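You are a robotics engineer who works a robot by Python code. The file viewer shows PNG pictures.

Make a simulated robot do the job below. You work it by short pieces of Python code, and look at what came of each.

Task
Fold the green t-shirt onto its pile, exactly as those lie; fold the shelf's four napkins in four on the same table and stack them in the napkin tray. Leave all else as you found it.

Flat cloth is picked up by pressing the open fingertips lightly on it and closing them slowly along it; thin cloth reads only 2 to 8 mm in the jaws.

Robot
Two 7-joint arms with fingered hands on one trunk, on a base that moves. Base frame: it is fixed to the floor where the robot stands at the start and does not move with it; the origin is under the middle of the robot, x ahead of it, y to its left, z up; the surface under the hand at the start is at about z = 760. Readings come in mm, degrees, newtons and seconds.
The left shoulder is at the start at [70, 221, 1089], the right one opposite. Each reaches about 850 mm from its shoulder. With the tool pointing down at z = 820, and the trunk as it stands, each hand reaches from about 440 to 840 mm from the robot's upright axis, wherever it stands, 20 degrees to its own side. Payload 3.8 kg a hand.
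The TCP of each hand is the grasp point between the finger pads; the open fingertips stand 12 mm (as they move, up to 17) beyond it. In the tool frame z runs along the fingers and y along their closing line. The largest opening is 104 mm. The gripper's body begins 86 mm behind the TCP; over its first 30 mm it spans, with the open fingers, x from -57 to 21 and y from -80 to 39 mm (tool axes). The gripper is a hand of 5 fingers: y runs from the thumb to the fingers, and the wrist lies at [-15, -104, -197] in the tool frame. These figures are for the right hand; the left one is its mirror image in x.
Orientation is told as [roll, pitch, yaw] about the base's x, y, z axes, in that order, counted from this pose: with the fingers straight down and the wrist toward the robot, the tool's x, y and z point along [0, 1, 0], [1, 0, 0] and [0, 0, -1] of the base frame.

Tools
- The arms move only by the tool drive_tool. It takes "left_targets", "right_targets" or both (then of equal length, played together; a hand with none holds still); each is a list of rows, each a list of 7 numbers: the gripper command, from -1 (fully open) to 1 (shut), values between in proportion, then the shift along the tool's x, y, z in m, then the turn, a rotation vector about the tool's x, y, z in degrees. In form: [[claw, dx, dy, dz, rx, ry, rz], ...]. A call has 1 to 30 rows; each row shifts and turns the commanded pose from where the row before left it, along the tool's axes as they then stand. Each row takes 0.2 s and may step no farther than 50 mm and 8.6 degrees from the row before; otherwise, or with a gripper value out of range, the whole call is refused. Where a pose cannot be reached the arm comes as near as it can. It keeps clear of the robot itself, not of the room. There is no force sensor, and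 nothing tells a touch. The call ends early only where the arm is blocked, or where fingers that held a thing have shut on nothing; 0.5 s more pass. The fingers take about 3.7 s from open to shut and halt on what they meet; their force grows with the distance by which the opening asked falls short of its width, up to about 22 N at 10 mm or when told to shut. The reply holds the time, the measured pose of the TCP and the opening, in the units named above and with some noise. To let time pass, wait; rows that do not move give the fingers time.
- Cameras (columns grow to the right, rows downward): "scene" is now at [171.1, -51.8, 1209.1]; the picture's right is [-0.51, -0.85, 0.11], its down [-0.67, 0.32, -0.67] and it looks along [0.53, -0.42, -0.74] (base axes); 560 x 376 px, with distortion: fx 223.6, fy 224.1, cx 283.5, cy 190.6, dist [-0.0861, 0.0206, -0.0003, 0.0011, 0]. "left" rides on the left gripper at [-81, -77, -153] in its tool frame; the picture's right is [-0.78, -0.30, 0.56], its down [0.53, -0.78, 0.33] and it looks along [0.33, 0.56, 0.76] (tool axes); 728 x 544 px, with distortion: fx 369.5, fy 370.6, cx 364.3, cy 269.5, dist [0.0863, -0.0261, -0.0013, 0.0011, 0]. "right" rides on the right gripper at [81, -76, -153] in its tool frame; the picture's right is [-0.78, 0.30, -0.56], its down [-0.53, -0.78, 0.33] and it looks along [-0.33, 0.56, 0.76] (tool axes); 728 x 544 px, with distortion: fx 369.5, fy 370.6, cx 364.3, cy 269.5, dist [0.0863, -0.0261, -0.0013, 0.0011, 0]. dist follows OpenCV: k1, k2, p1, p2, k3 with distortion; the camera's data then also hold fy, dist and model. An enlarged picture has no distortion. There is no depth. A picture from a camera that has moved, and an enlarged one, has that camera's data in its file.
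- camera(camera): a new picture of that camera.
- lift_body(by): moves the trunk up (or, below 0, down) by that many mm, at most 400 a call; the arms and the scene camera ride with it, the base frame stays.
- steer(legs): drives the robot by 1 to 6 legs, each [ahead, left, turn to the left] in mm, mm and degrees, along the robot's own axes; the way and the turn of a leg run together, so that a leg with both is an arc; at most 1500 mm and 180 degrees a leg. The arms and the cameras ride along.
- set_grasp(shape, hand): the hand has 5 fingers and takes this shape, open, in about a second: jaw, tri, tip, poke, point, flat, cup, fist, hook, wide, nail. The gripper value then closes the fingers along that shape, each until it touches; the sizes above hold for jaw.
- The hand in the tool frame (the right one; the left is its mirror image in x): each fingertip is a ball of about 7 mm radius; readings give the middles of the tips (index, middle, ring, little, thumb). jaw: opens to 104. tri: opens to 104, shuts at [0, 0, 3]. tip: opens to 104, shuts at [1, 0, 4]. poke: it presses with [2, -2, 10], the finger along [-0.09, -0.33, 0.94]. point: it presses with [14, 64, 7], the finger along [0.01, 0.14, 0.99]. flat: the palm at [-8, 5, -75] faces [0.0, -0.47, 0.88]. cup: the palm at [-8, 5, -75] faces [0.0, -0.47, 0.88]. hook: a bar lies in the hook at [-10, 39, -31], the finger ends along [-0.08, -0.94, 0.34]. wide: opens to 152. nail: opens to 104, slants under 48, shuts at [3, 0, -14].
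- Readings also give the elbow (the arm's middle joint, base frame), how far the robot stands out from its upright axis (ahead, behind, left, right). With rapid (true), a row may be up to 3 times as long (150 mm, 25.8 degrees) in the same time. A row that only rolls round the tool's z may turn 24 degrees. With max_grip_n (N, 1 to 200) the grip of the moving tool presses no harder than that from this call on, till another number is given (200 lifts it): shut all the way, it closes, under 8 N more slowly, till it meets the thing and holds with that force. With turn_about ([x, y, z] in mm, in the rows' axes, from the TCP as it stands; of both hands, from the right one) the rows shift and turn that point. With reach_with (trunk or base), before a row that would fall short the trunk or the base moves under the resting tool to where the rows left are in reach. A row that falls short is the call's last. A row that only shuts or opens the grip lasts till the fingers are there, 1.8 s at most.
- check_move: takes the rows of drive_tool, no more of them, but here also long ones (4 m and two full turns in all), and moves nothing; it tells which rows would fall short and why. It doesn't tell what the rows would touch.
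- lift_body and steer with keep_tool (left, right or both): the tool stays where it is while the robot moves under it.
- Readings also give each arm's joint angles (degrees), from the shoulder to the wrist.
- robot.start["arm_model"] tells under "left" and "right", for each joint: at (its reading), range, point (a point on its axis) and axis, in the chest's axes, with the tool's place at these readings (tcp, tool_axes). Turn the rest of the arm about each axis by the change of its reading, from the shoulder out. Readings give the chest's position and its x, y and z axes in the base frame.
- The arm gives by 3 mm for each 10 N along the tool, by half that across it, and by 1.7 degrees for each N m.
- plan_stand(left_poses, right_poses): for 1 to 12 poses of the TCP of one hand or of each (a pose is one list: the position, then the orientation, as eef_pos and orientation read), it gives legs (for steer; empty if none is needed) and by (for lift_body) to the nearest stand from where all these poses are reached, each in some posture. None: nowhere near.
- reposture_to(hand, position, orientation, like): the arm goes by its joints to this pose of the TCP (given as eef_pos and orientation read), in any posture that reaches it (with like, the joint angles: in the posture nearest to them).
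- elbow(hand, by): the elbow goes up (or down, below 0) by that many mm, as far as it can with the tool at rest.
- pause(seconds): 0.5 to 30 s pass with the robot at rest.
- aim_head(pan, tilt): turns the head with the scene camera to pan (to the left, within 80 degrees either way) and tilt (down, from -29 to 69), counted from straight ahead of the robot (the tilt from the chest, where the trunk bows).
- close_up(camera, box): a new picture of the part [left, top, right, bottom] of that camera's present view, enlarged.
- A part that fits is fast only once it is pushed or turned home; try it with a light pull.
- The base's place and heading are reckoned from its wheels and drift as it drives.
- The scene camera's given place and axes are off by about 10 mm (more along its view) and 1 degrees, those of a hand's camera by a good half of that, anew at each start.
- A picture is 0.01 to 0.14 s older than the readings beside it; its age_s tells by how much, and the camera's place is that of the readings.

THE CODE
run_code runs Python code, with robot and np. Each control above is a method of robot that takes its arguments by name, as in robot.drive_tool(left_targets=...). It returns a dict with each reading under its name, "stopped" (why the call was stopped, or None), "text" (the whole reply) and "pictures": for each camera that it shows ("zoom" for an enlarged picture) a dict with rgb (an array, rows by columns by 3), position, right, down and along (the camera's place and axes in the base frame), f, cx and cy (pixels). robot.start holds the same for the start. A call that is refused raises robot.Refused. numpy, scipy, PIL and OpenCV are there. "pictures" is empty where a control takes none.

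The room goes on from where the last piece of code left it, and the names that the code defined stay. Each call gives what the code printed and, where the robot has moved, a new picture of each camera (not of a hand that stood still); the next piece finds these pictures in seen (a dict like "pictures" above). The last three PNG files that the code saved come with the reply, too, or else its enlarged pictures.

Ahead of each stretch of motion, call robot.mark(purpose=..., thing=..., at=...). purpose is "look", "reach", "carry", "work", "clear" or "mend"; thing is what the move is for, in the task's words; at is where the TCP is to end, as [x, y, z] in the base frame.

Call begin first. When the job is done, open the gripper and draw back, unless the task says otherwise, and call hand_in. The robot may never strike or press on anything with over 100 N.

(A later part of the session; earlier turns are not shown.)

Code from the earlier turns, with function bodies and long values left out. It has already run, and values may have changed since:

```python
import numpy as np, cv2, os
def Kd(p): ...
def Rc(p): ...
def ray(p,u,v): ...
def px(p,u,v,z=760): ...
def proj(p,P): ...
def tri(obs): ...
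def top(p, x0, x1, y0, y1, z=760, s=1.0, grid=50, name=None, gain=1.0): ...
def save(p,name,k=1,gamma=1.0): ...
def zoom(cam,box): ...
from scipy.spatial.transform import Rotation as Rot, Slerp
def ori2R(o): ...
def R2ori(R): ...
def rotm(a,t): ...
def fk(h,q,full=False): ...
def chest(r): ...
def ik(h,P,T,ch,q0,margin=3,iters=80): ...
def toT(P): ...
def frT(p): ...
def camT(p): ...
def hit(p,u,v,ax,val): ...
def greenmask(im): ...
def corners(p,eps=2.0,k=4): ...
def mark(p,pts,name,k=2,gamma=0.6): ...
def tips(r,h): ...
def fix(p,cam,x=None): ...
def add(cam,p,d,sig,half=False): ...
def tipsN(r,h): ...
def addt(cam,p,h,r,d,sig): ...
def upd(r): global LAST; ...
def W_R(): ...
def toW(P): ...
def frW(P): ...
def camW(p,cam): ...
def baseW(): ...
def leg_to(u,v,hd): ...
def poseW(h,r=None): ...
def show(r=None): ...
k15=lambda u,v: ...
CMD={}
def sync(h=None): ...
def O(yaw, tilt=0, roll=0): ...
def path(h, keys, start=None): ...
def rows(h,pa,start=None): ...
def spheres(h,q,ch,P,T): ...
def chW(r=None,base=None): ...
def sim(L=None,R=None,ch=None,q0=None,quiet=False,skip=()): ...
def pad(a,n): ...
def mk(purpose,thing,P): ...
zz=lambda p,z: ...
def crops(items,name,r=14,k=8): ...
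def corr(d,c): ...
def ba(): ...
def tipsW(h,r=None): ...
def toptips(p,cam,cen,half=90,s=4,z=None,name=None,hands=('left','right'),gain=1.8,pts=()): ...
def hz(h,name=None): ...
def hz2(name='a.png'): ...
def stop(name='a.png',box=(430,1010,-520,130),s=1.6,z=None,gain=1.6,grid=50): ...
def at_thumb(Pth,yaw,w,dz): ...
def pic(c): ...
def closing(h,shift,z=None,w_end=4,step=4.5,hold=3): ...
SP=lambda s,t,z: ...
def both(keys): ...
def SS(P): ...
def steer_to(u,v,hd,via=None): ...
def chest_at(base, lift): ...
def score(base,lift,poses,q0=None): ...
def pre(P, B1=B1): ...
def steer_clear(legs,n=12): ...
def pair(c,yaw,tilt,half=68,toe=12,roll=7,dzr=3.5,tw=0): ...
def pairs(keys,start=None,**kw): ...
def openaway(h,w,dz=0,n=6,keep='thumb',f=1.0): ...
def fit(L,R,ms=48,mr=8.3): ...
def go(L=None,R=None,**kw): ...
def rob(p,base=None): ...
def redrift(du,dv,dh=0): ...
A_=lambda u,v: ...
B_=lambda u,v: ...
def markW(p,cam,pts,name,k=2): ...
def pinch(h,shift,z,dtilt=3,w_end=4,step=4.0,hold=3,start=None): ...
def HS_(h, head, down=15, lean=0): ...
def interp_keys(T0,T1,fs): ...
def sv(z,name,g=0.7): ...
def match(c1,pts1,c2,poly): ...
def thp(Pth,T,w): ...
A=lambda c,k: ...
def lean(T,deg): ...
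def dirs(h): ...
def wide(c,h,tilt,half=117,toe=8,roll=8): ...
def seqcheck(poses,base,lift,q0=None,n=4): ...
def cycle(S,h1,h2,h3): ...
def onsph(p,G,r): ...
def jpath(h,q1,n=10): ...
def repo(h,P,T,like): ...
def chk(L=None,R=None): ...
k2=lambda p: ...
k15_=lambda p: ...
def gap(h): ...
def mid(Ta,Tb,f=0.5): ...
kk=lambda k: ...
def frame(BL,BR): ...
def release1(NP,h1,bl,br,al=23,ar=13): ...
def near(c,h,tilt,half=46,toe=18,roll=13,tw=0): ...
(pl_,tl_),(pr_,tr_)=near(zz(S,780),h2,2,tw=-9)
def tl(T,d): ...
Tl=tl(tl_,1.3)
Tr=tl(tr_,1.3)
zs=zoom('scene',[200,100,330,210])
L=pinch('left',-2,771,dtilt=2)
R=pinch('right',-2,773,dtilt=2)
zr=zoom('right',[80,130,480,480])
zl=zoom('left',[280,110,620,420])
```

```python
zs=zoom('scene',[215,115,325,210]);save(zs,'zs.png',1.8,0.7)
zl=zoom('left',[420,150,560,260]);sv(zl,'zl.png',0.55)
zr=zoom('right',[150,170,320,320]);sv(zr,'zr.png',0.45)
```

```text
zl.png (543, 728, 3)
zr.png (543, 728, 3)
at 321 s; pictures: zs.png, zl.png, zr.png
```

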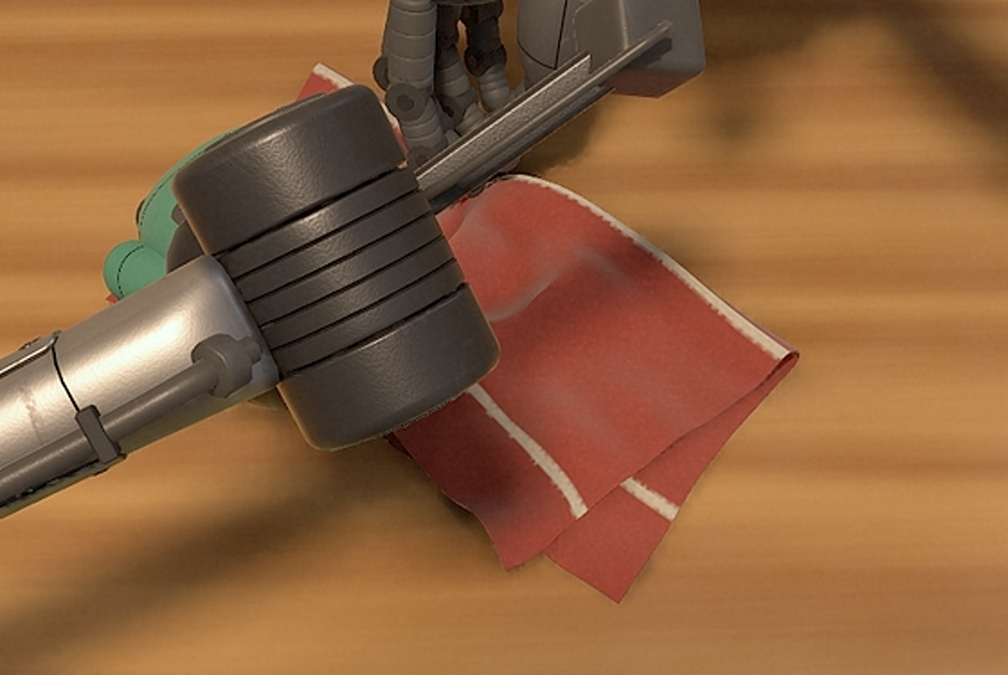

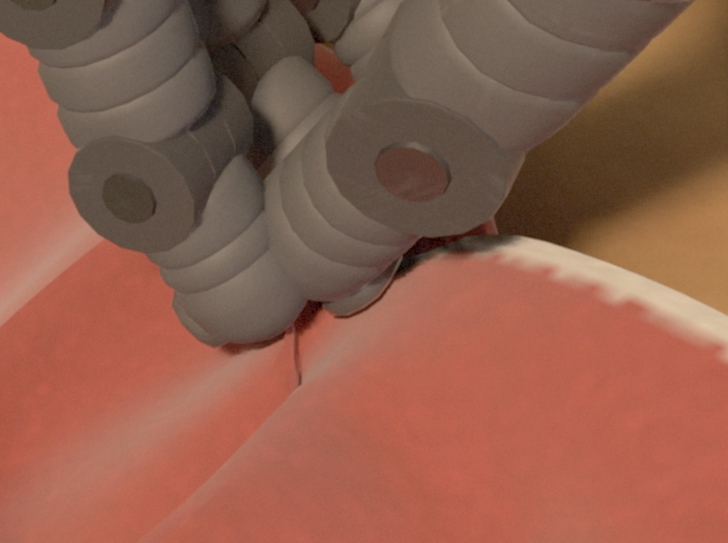

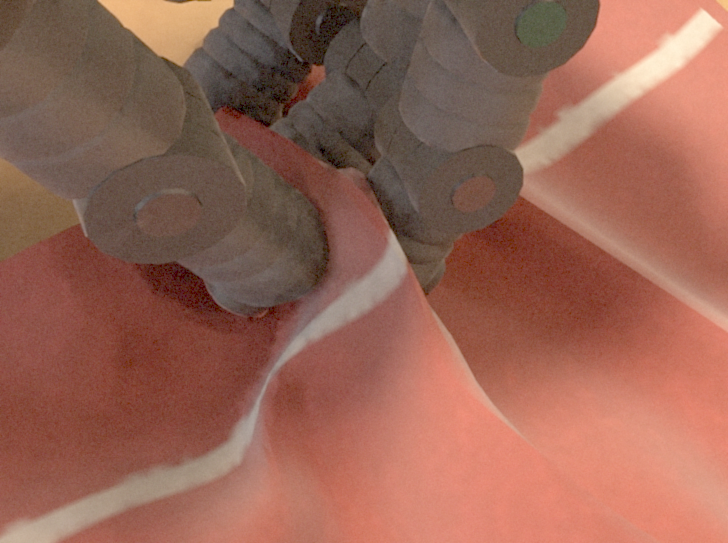

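```python
cs=camW(zs,'scene');s_=A(cs,1.8)
for n,p in dict(lowBR=(620,603),upBR=(507,570),foldR=(798,354),foldL=(318,64)).items(): print(n,px(*s_(*p),z=762).round(0))
pr=pic('right');cr=camW(pr,'right');pl=pic('left');cl=camW(pl,'left')
im1=top(cr,580,880,-260,80,z=762,s=2.5,grid=20,gain=2.2,name='c.png');im2=top(cl,580,880,-260,80,z=762,s=2.5,grid=20,gain=2.0,name='b.png')
```

```text
lowBR [ 574. -173.  762.]
upBR [ 589. -136.  762.]
foldR [ 679. -245.  762.]
foldL [846. -59. 762.]
at 321 s; pictures: c.png, b.png
```

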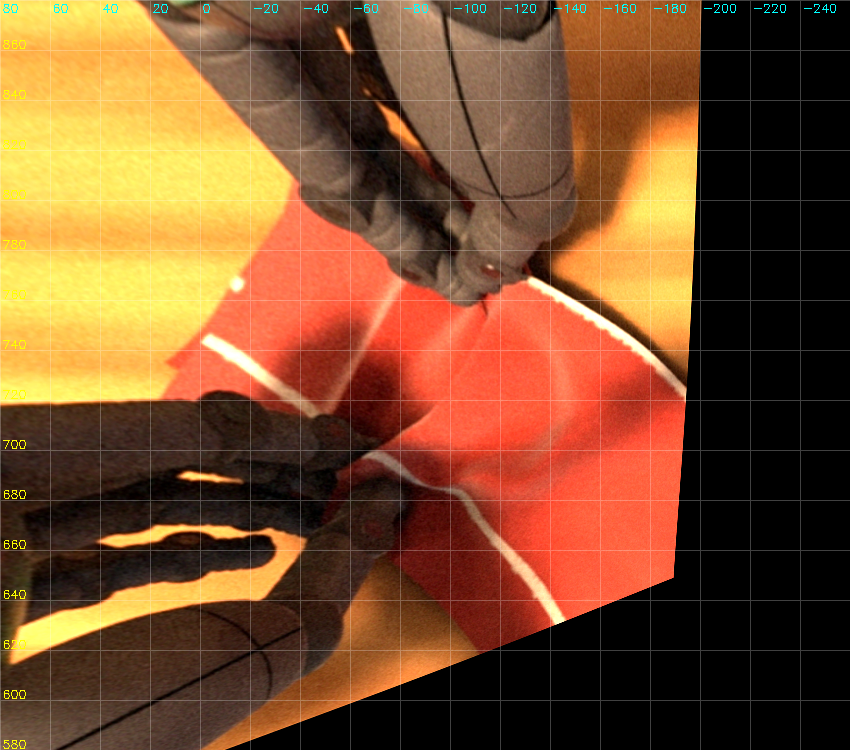

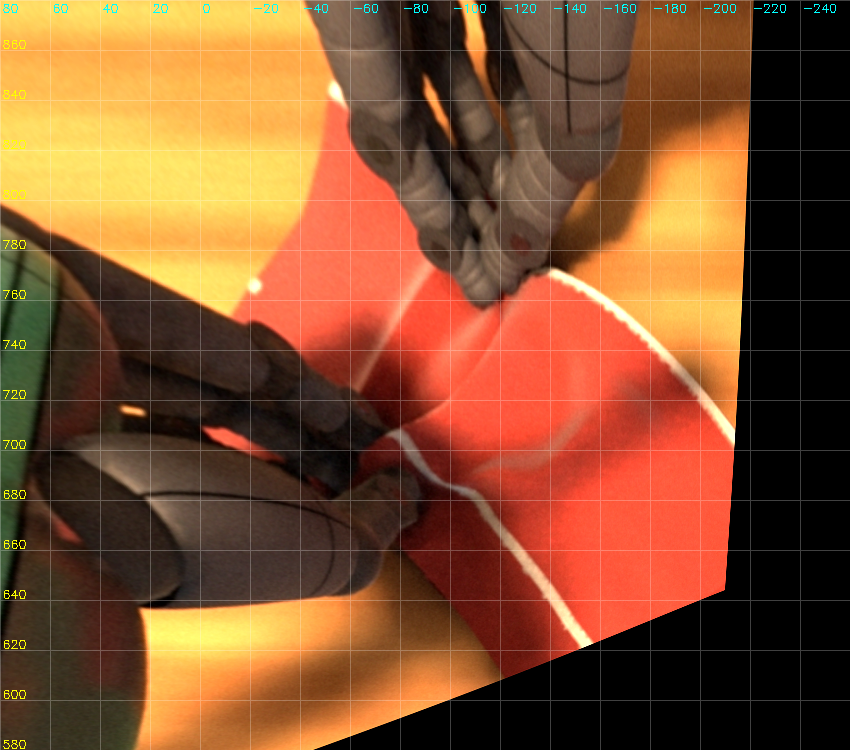

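```python
Pl,Tl,_=CMD['left'];Pr,Tr,_=CMD['right']
aL=at_thumb([771,-45,768.3],-20,30,9);aR=at_thumb([657,-171,770.3],20,30,9)
L=path('left',[(2,Pl+[0,0,5],None,18),(2,Pl+[-5,8,35],None,24),(6,aL[0]+[-5,5,22],aL[1],30),(2,aL[0],aL[1],30)])
R=path('right',[(2,Pr+[0,0,7],None,18),(2,Pr+[0,-10,35],None,24),(6,aR[0]+[5,-5,22],aR[1],30),(2,aR[0],aR[1],30)])
Lf,Rf=fit(L,R);q,e,w=sim(Lf,Rf);print(w['arms'],len(Lf));chk(L,R)
```

```text
ik {'left': (np.float64(0.3), 3), 'right': (np.float64(0.1), 16)} near {'arms': (-3, 8, 'hand10', 'hand10')} {'left': [67, 36, -70, 85, 36, -44, 38], 'right': [77, 39, -90, 109, 21, -56, 69]}
(-3, 8, 'hand10', 'hand10') 18
18 ['every row is in reach']
at 321 s; pictures: scene
```

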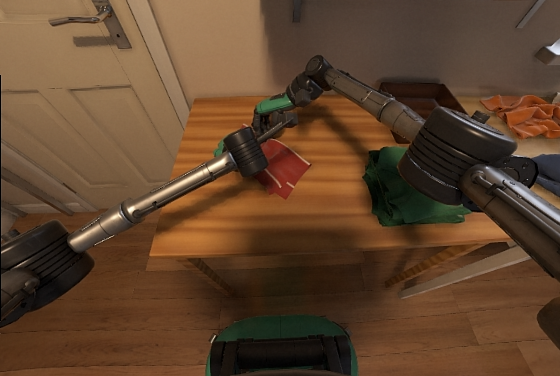

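```python
aL=at_thumb([771,-45,768.3],-50,30,9);aR=at_thumb([657,-171,770.3],45,30,9)
L=path('left',[(2,Pl+[0,0,5],None,18),(2,Pl+[-6,10,35],None,24),(5,[725,-20,805],mid(Tl,aL[1]),30),(5,aL[0]+[0,0,18],aL[1],30)])
R=path('right',[(2,Pr+[0,0,7],None,18),(2,Pr+[3,-12,35],None,24),(5,[725,-170,808],mid(Tr,aR[1]),30),(5,aR[0]+[0,0,18],aR[1],30)])
Lf,Rf=fit(L,R);q,e,w=sim(Lf,Rf);print(w['arms'],len(Lf))
assert max(v[0] for v in e.values())<3 and w['arms'][0]>8
mk('mend','red napkin',R[-1][0])
r=go(L,R)
c=stop('a.png',box=(540,900,-300,100),s=2.4)
```

```text
ik {'left': (np.float64(0.0), 23), 'right': (np.float64(0.2), 3)} near {'arms': (18, 1, 'hand10', 'hand10')} {'left': [73, 37, -71, 75, 85, -39, -23], 'right': [77, 43, -86, 106, 48, -37, 30]}
(18, 1, 'hand10', 'hand10') 24
left at [784.  -61.1 791.5] off [-0.7  0.2 -2.8] 0.7 w 28.0
right at [ 670.8 -155.4  795.1] off [-1.2  0.5 -1.2] 0.5 w 29.2
at 326 s; pictures: scene, right, left, a.png
```

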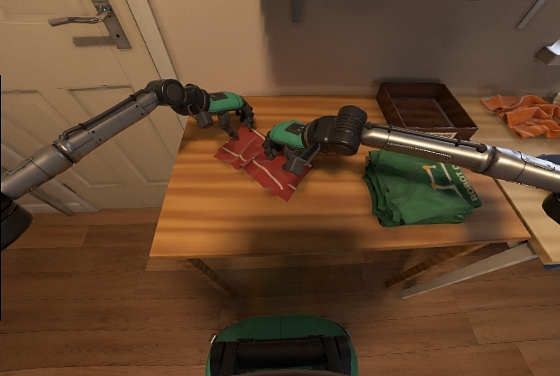

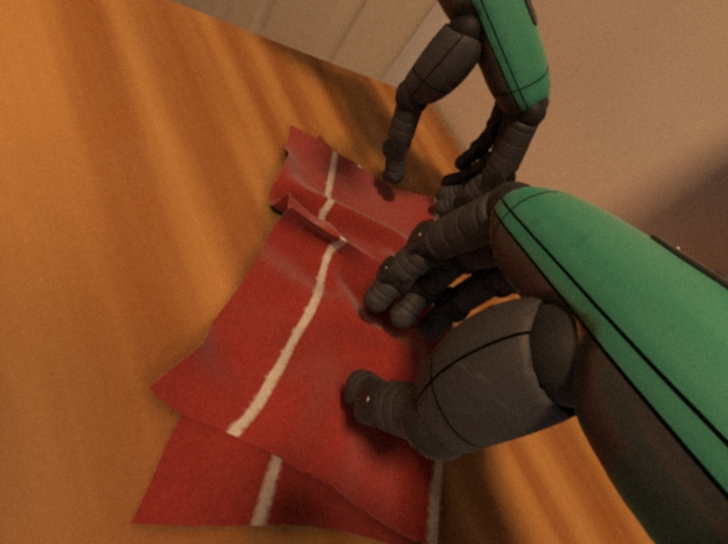

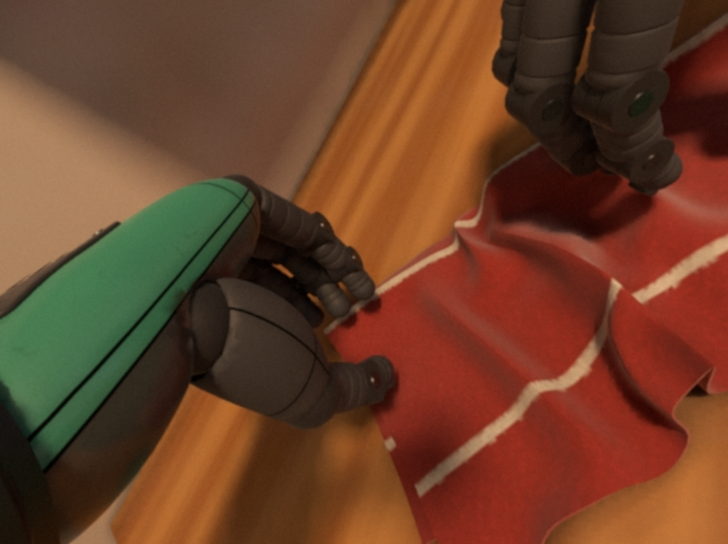

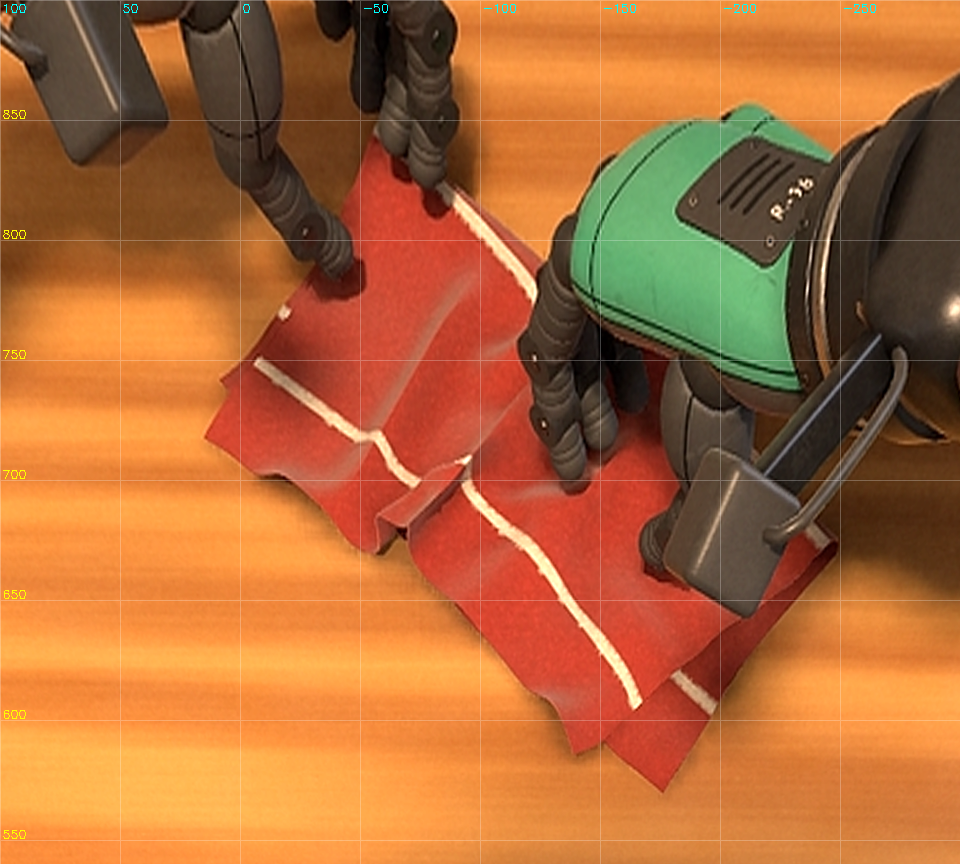

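```python
aL=at_thumb([763,-52,768.8],-50,30,9);aR=at_thumb([657,-171,770.8],45,30,9)
mk('mend','red napkin',aR[0])
r=go(path('left',[(2,aL[0],aL[1],30)]),path('right',[(2,aR[0],aR[1],30)]));print(tipsW('left')[[1,4]].round(1),tipsW('right')[[1,4]].round(1))
bL=at_thumb([809,-68,768.8],-50,30,9);bR=at_thumb([661,-220,770.8],45,30,9)
r=go(path('left',[(6,bL[0],bL[1],30)]),path('right',[(6,bR[0],bR[1],30)]));print(tipsW('left')[[1,4]].round(1),tipsW('right')[[1,4]].round(1))
c=stop('a.png',box=(540,900,-300,100),s=2.4)
```

```text
left at [775.6 -67.2 774.9] off [-1.   1.1 -1.9] 0.5 w 28.4
right at [ 670.6 -155.2  778.9] off [-1.4  0.8  0.1] 0.4 w 29.8
[[798.1 -78.3 775.7]
 [763.5 -50.3 767.1]] [[ 694.3 -147.3  779.9]
 [ 656.6 -169.8  770.9]]
left at [820.  -84.7 775. ] off [-2.7 -0.4 -1.8] 0.6 w 30.4
right at [ 674.2 -204.   779. ] off [-1.9  1.   0.2] 0.5 w 29.8
[[842.4 -95.8 775.7]
 [805.2 -67.9 766.6]] [[ 697.8 -196.1  780. ]
 [ 659.9 -219.7  771.8]]
at 329 s; pictures: scene, right, left, a.png
```

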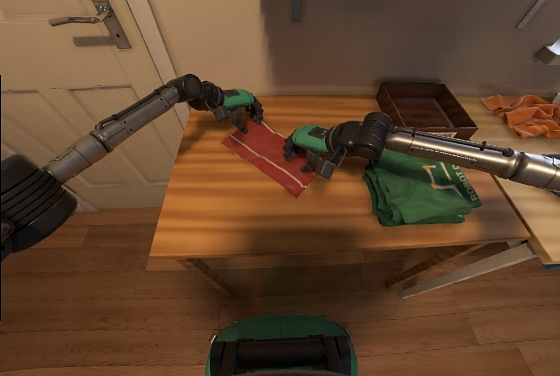

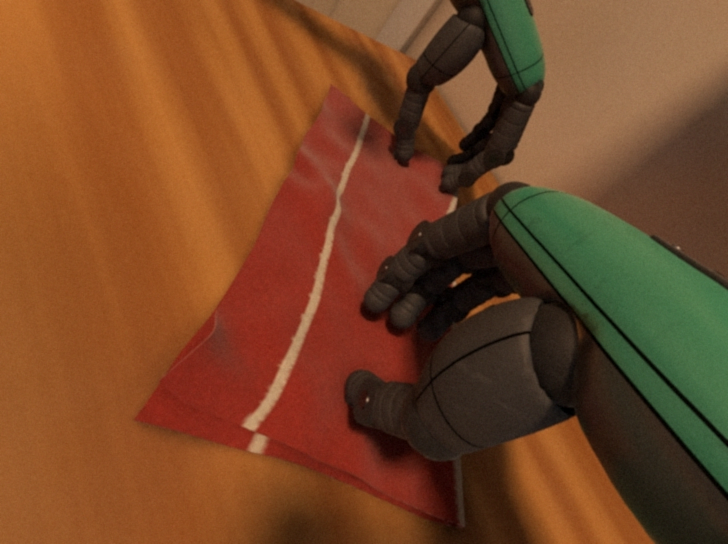

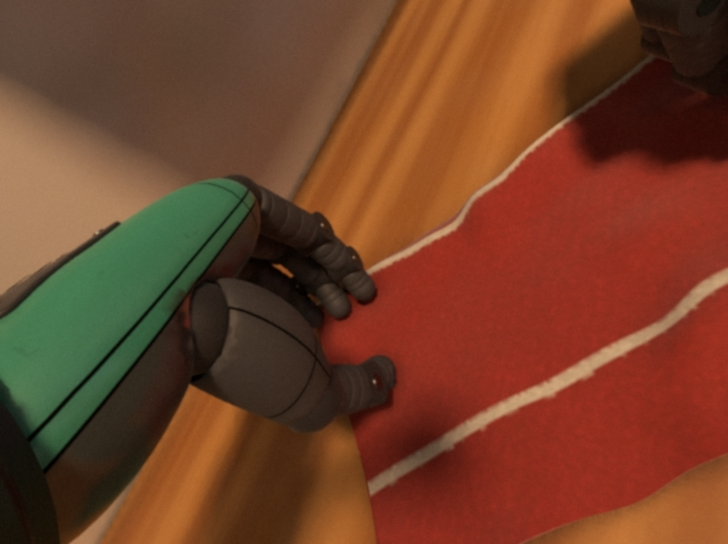

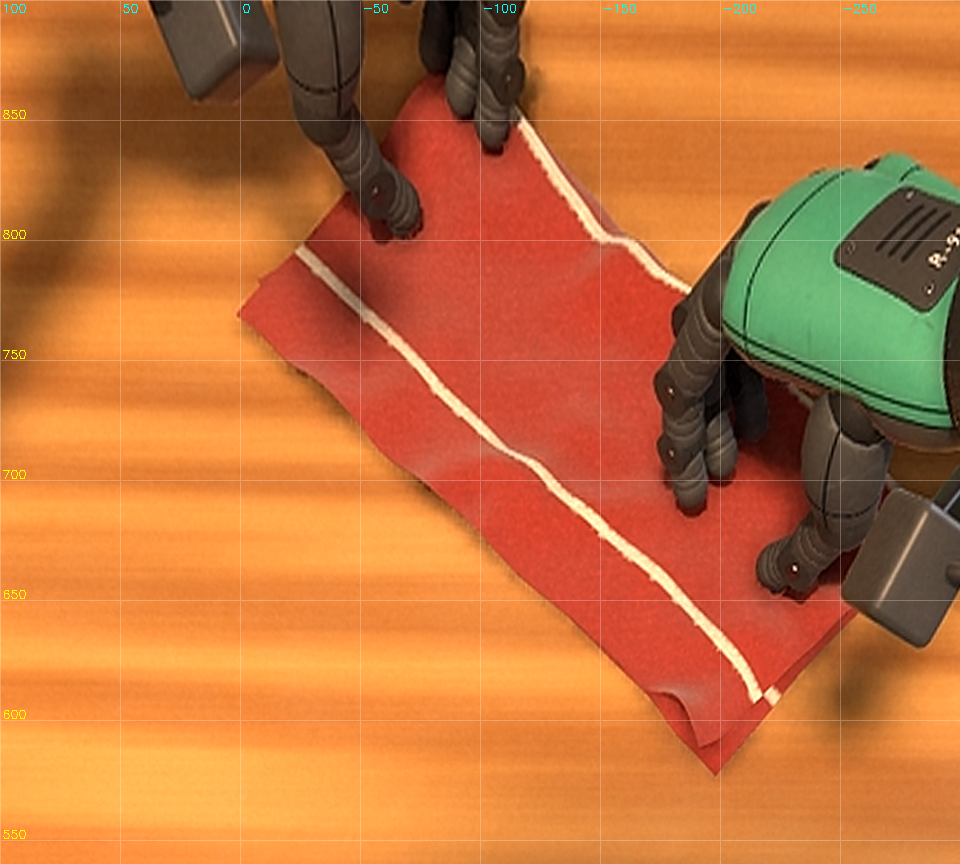

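```python
dl=np.array([np.cos(np.radians(-43)),np.sin(np.radians(-43)),0]);da=np.array([-dl[1],dl[0],0])
r=go(path('left',[(6,bL[0]+dl*50+da*0,bL[1],30)]),path('right',[(6,bR[0]+dl*42-da*2,bR[1],30)]));print(tipsW('left')[[1,4]].round(1),tipsW('right')[[1,4]].round(1))
c=stop('a.png',box=(560,920,-360,40),s=2.4)
zr=zoom('right',[100,60,440,480]);sv(zr,'zr.png',0.55)
```

```text
left at [ 857.2 -118.8  776. ] off [-2.1 -0.4 -0.8] 0.6 w 28.0
right at [ 702.7 -234.5  779.1] off [-2.7  0.6  0.3] 0.6 w 28.8
[[ 879.6 -129.9  776.7]
 [ 843.7 -101.4  767.7]] [[ 726.3 -226.6  780. ]
 [ 686.4 -248.   771.5]]
zr.png (543, 728, 3)
at 331 s; pictures: scene, right, left, a.png, zr.png
```

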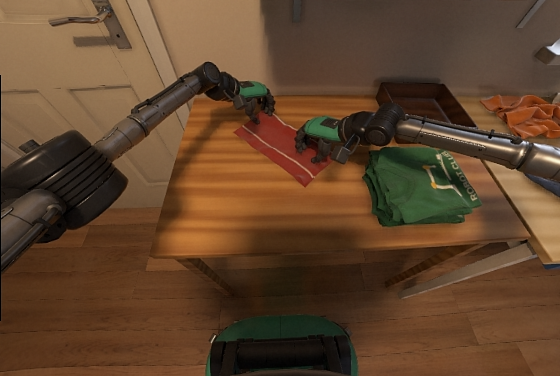

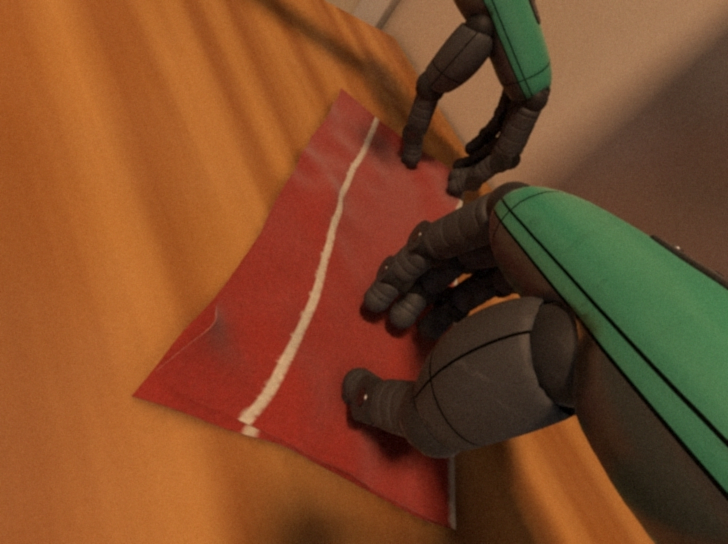

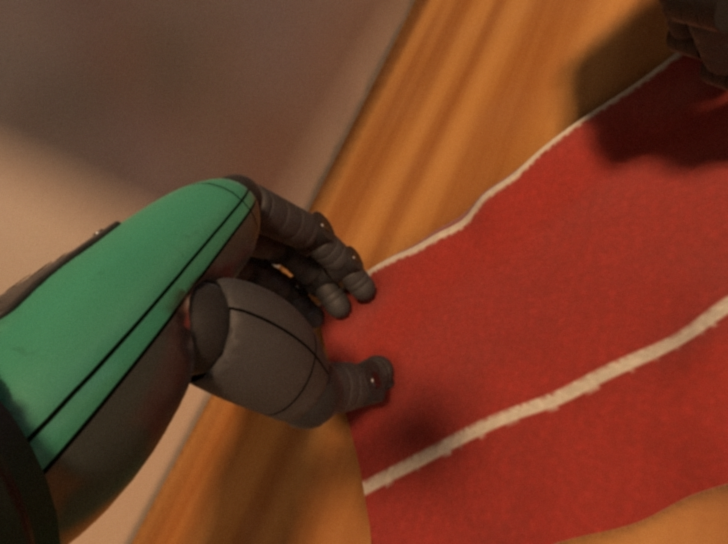

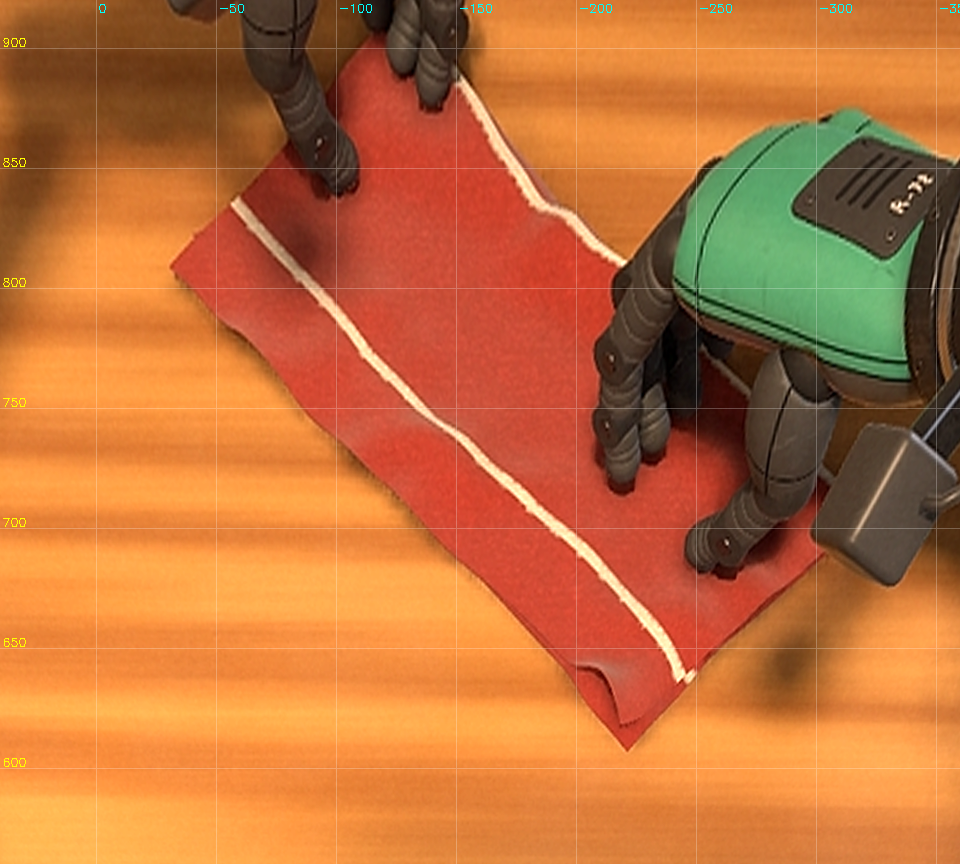

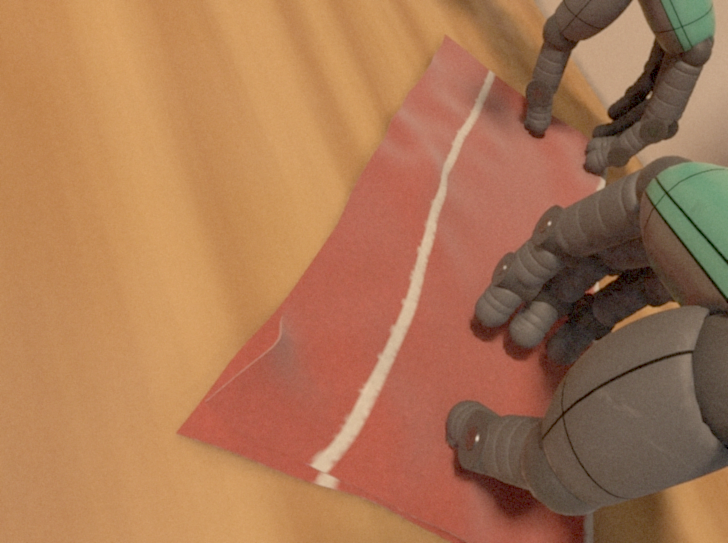

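```python
Cn=np.array([762,-172,0.]);Ct=np.array([700,-165,0.]);tL=np.array([845.6,-102,0.])-Cn;tR=np.array([690,-250,0.])-Cn
L=[];R=[]
for f in np.linspace(0,1,9)[1:]:
    s=f*f*(3-2*f);Rz=Rot.from_euler('z',36*s,degrees=True).as_matrix();c_=Cn+(Ct-Cn)*s
    L.append(at_thumb(zz(c_+Rz@tL,768.3),-50-12*s,30,9));R.append(at_thumb(zz(c_+Rz@tR,770.3),45+25*s,30,9))
q,e,w=sim(L,R);print(w['arms'])
assert max(v[0] for v in e.values())<3
mk('mend','red napkin',R[-1][0])
r=go(L,R)
c=stop('a.png',box=(560,860,-360,40),s=2.5)
```

```text
ik {'left': (np.float64(0.2), 0), 'right': (np.float64(0.1), 7)} near {} {'left': [67, 38, -67, 80, 92, -43, -37], 'right': [78, 49, -84, 87, 114, -40, -53]}
(80, 7, 'hand0', 'hand0')
left at [736.3 -77.5 774.9] off [-0.2  0.5 -1.4] 0.5 w 28.4
right at [ 693.3 -249.5  779.2] off [-1.6  0.9  0.9] 0.3 w 28.4
at 333 s; pictures: scene, right, left, a.png
```

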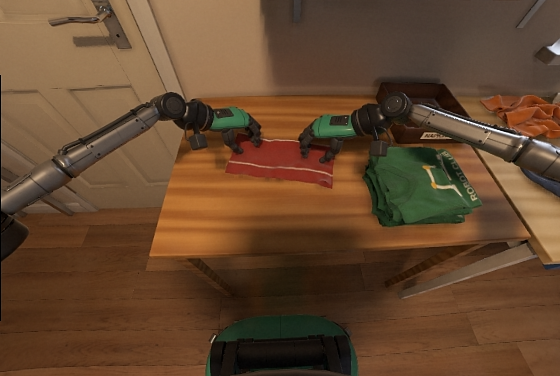

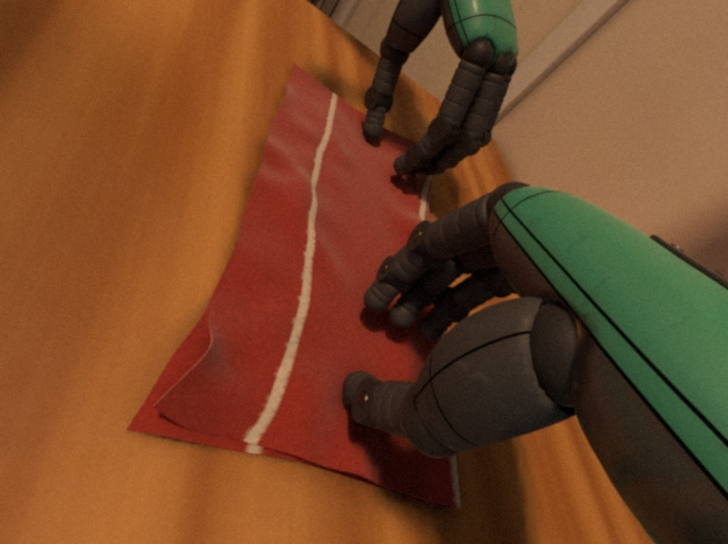

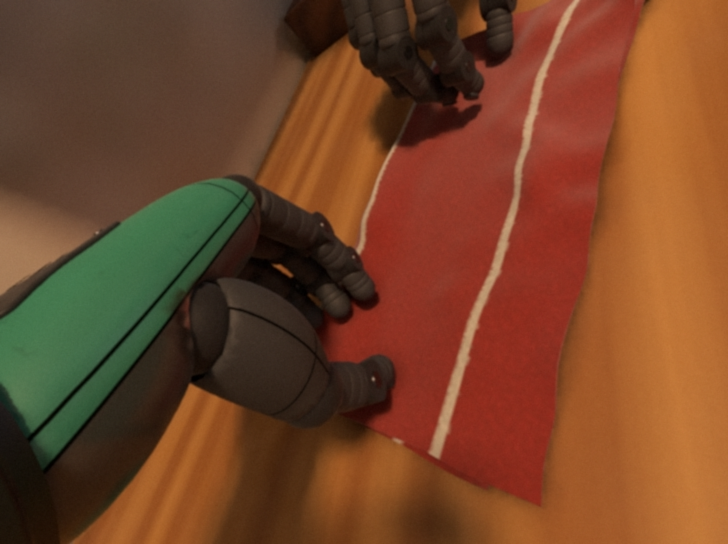

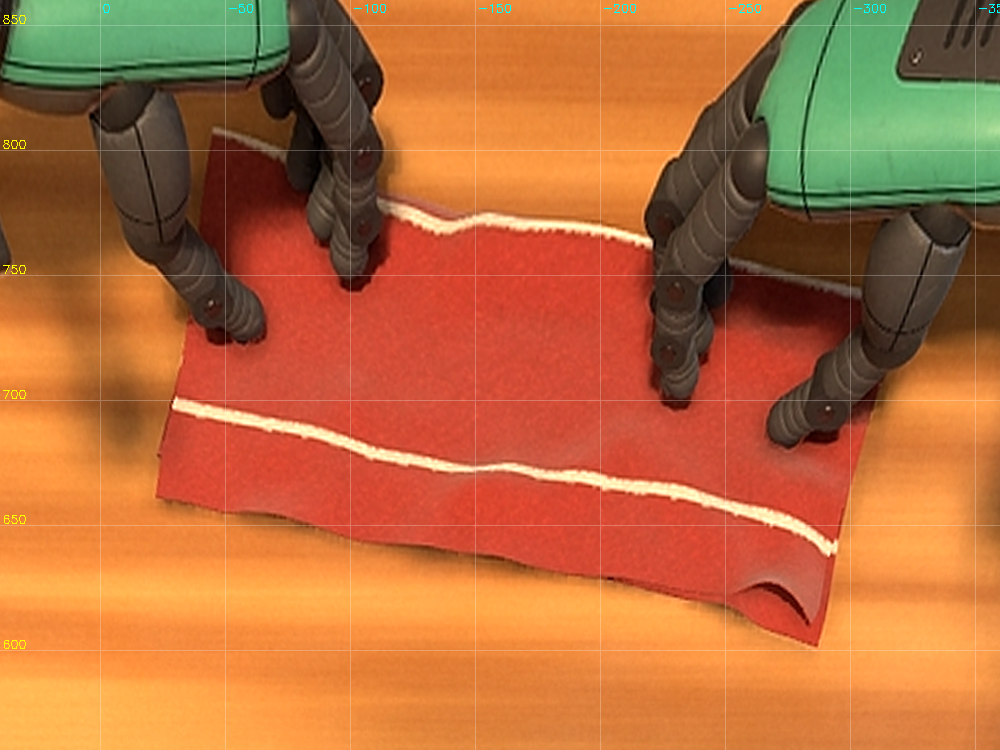

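```python
Nn=np.array([637,-154,0.]);Ff=np.array([771,-178,0.]);f1=(Ff-Nn)/np.linalg.norm(Ff-Nn);f2=np.array([-f1[1],f1[0],0]);hs=np.degrees(np.arctan2(f1[1],f1[0]))
PN=Nn+f1*23;PF=Ff-f1*21;TN=O(hs-89,1.5,4);TF=O(hs+89,1.5,1)
L=path('left',[(2,CMD['left'][0]+[-8,0,20],None,34),(4,zz(PN+f2*35-f1*4,795),O(hs-84,3,4),38),(2,zz(PN,779),TN,38),(2,zz(PN,770.5),TN,38)])
R=path('right',[(2,CMD['right'][0]+[8,0,20],None,34),(4,zz(PF-f2*30+f1*4,798),O(hs+87,3,1),38),(2,zz(PF,782),TF,38),(2,zz(PF,772.5),TF,38)])
Lf,Rf=fit(L,R);q,e,w=sim(Lf,Rf);print(w['arms'],len(Lf));chk(L,R)
assert max(v[0] for v in e.values())<3 and w['arms'][0]>8
mk('reach','red napkin',R[-1][0])
r=go(L,R);print(tipsW('left').round(1),tipsW('right').round(1))
c=stop('a.png',box=(560,860,-360,40),s=2.5)
pl=pic('left');toptips(pl,'left',(680,-160),half=80,s=4,z=763,name='b.png')
```

```text
ik {'left': (np.float64(0.3), 0), 'right': (np.float64(0.2), 0)} near {'arms': (16, 4, 'hand1', 'hand0')} {'left': [73, 26, -74, 79, 95, -62, -59], 'right': [84, 21, -86, 56, 111, -55, -57]}
(16, 4, 'hand1', 'hand0') 10
10 ['every row is in reach']
left at [ 658.3 -158.2  770.4] off [-1.4 -0.1 -0.1] 0.5 w 37.2
right at [ 748.7 -173.1  774.4] off [-1.6  1.2  1.9] 0.3 w 38.0
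[[ 648.4 -182.6  766.2]
 [ 665.6 -186.7  767.1]
 [ 681.2 -188.1  772.2]
 [ 695.7 -192.4  785.9]
 [ 663.4 -131.5  766.2]] [[ 747.6 -145.9  771.7]
 [ 764.2 -149.4  771.1]
 [ 780.4 -154.2  774.1]
 [ 796.1 -154.8  786.4]
 [ 744.  -199.6  770.3]]
at 335 s; pictures: scene, right, left, a.png, b.png
```

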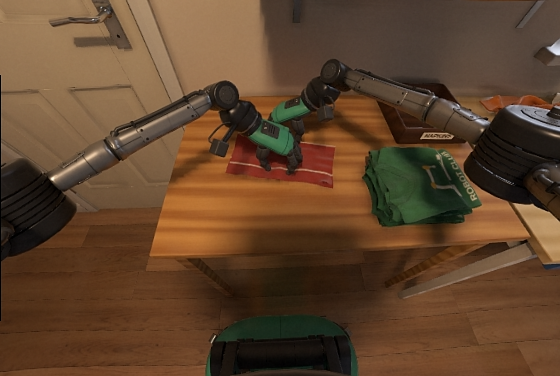

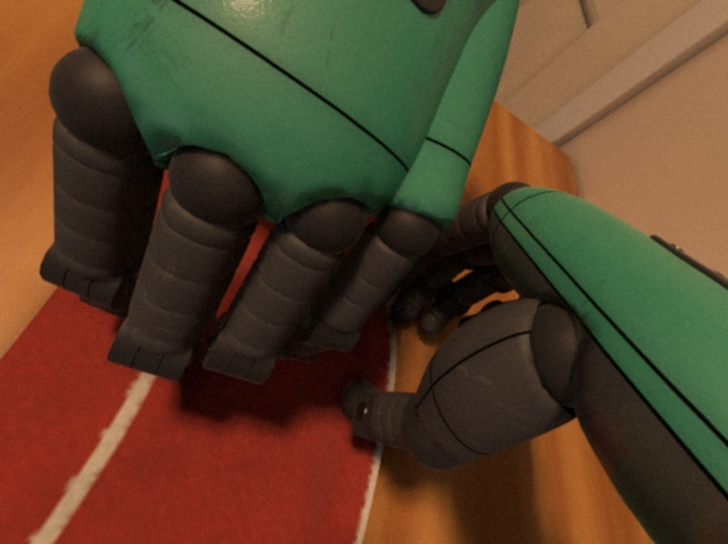

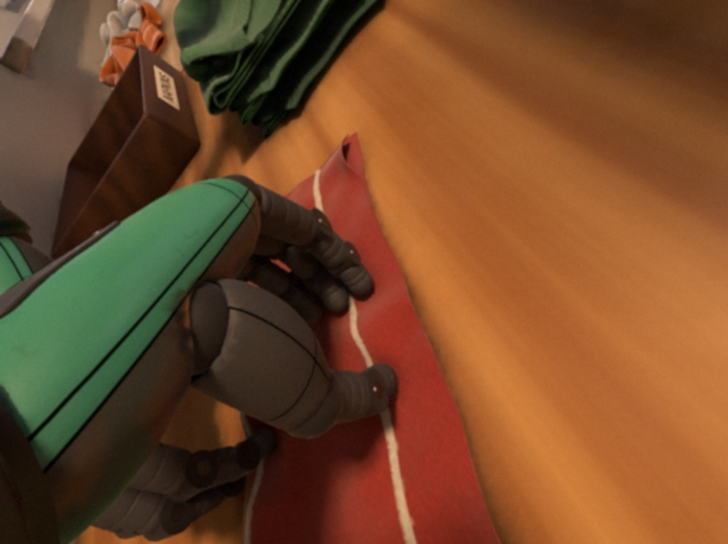

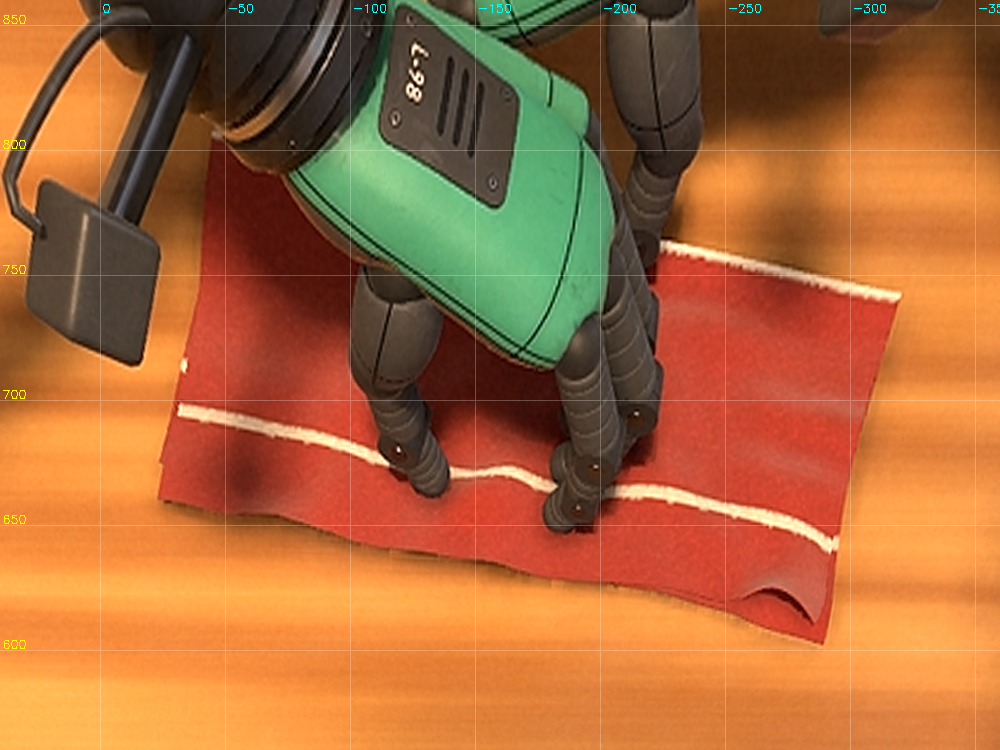

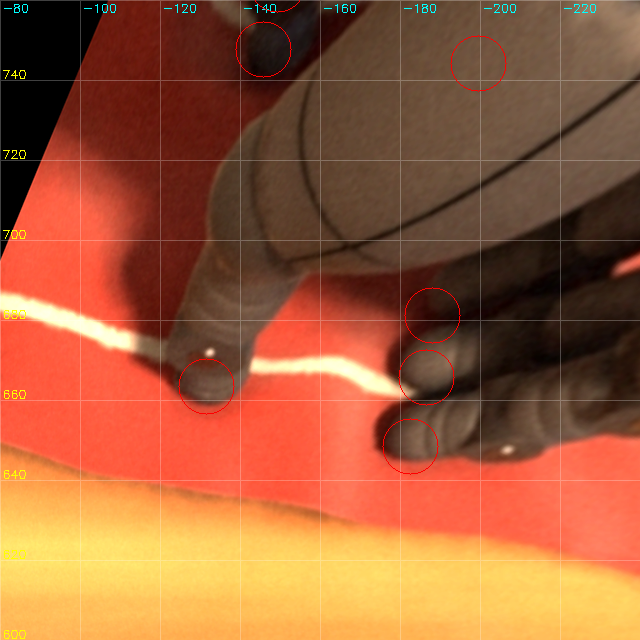

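```python
L=pinch('left',-3,769.5,dtilt=4.5,step=3.5);R=pinch('right',-3,772.5,dtilt=4.5,step=3.5)
mk('work','red napkin',R[-1][0])
r=go(L,R,max_grip_n=20);print(gap('left'),gap('right'));print(tipsW('left').round(1),tipsW('right').round(1))
c=stop('a.png',box=(560,860,-360,40),s=2.5)
zl=zoom('left',[280,230,480,430]);sv(zl,'zl.png',0.55)
zr=zoom('right',[270,230,470,430]);sv(zr,'zr.png',0.5)
```

```text
left at [ 659.4 -155.1  769.6] off [-0.7  0.   0.1] 0.3 w 5.0
right at [ 748.5 -176.3  773.5] off [-1.3  0.9  1. ] 0.2 w 5.0
[14.9 18.1] [16.3 20. ]
[[ 652.2 -164.4  766.4]
 [ 669.5 -166.4  767.9]
 [ 686.3 -165.2  770.5]
 [ 698.7 -166.7  785. ]
 [ 659.3 -151.5  768.8]] [[ 743.8 -164.2  770.2]
 [ 761.6 -168.3  769.7]
 [ 776.5 -177.7  773.8]
 [ 791.6 -180.1  785.3]
 [ 745.9 -179.9  773.8]]
zl.png (543, 728, 3)
zr.png (543, 728, 3)
at 339 s; pictures: scene, right, left, a.png, zl.png, zr.png
```

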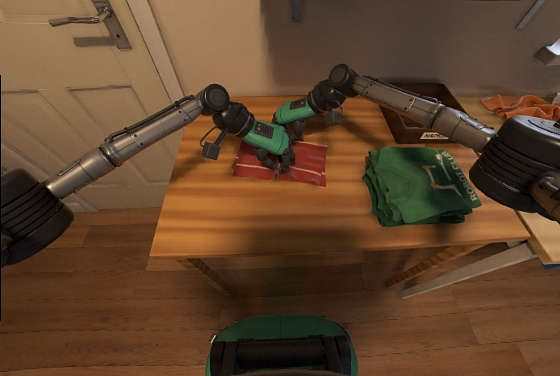

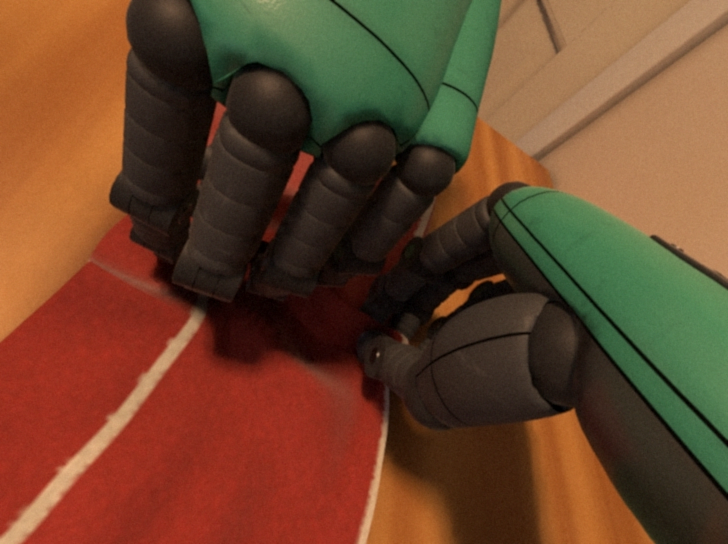

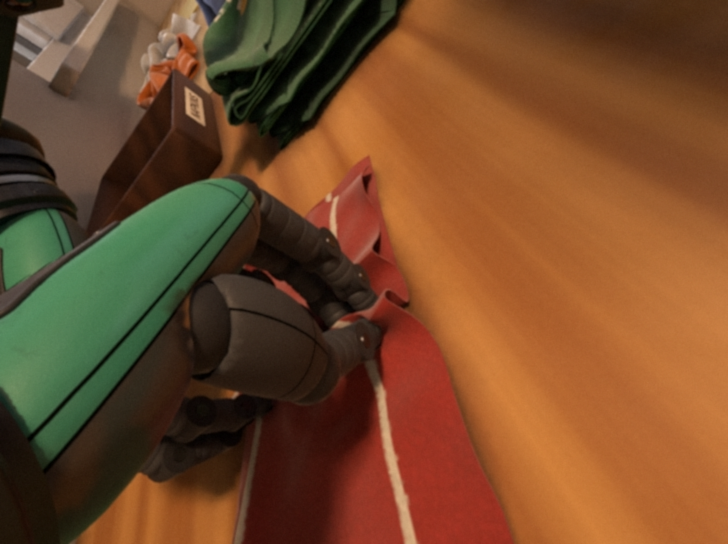

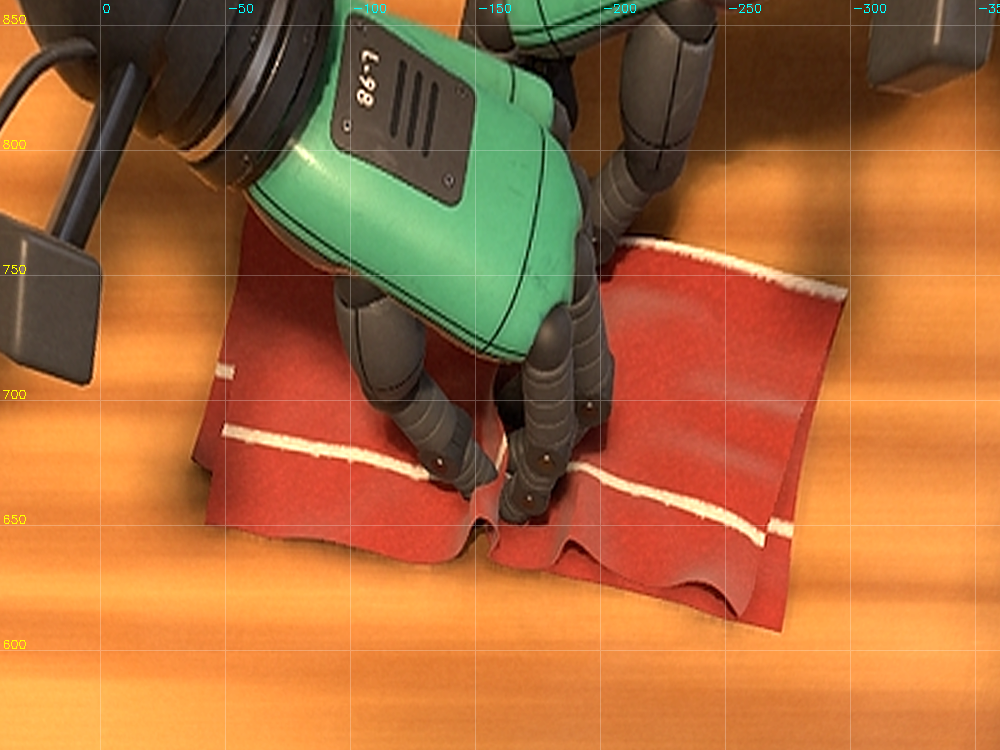

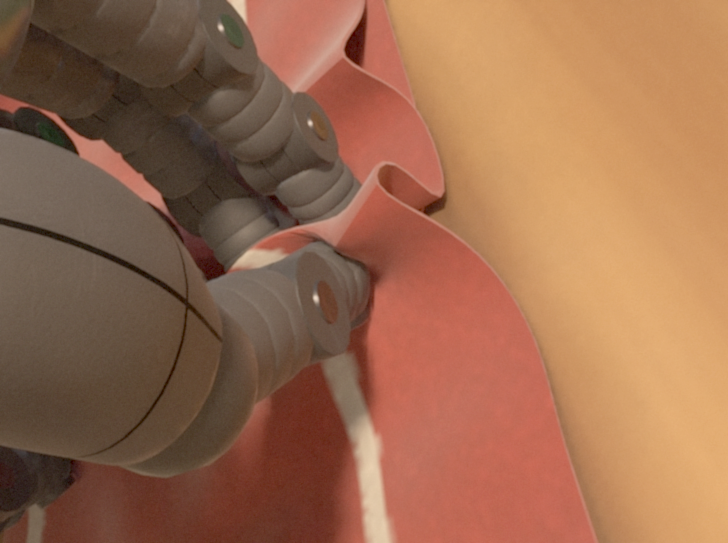

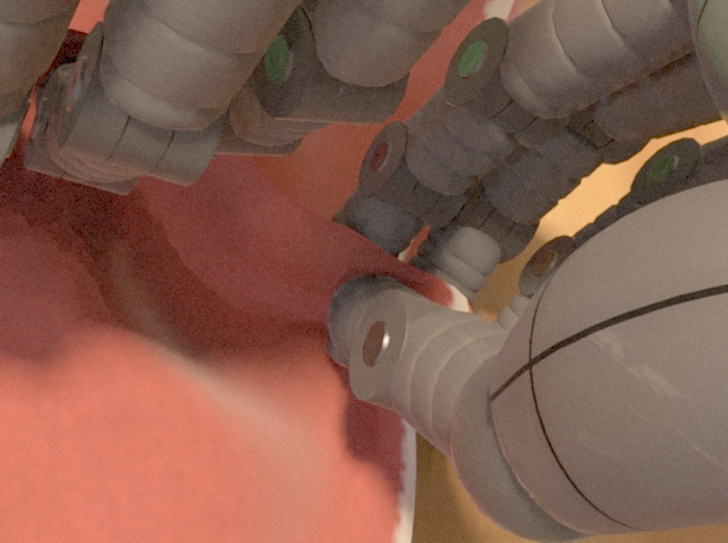

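```python
PL0,TL0,_=CMD['left'];PR0,TR0,_=CMD['right']
L=path('left',[(3,PL0-f1*12+[0,0,48],None,None)]);R=path('right',[(3,PR0-f1*12+[0,0,48],None,None)])
r=go(L,R,max_grip_n=18);print(gap('left'),gap('right'))
zs=zoom('scene',[235,130,320,200]);save(zs,'zs.png',1.8,0.6)
zl=zoom('left',[280,200,520,460]);sv(zl,'zl.png',0.55)
```

```text
left at [ 647.3 -152.   813.9] off [-1.   1.  -3.6] 0.4 w 4.6
right at [ 736.1 -174.8  818.5] off [-1.8  0.3 -2. ] 0.3 w 2.8
[15.3 19.5] [15.9 17.6]
zl.png (543, 728, 3)
at 340 s; pictures: scene, right, left, zs.png, zl.png
```

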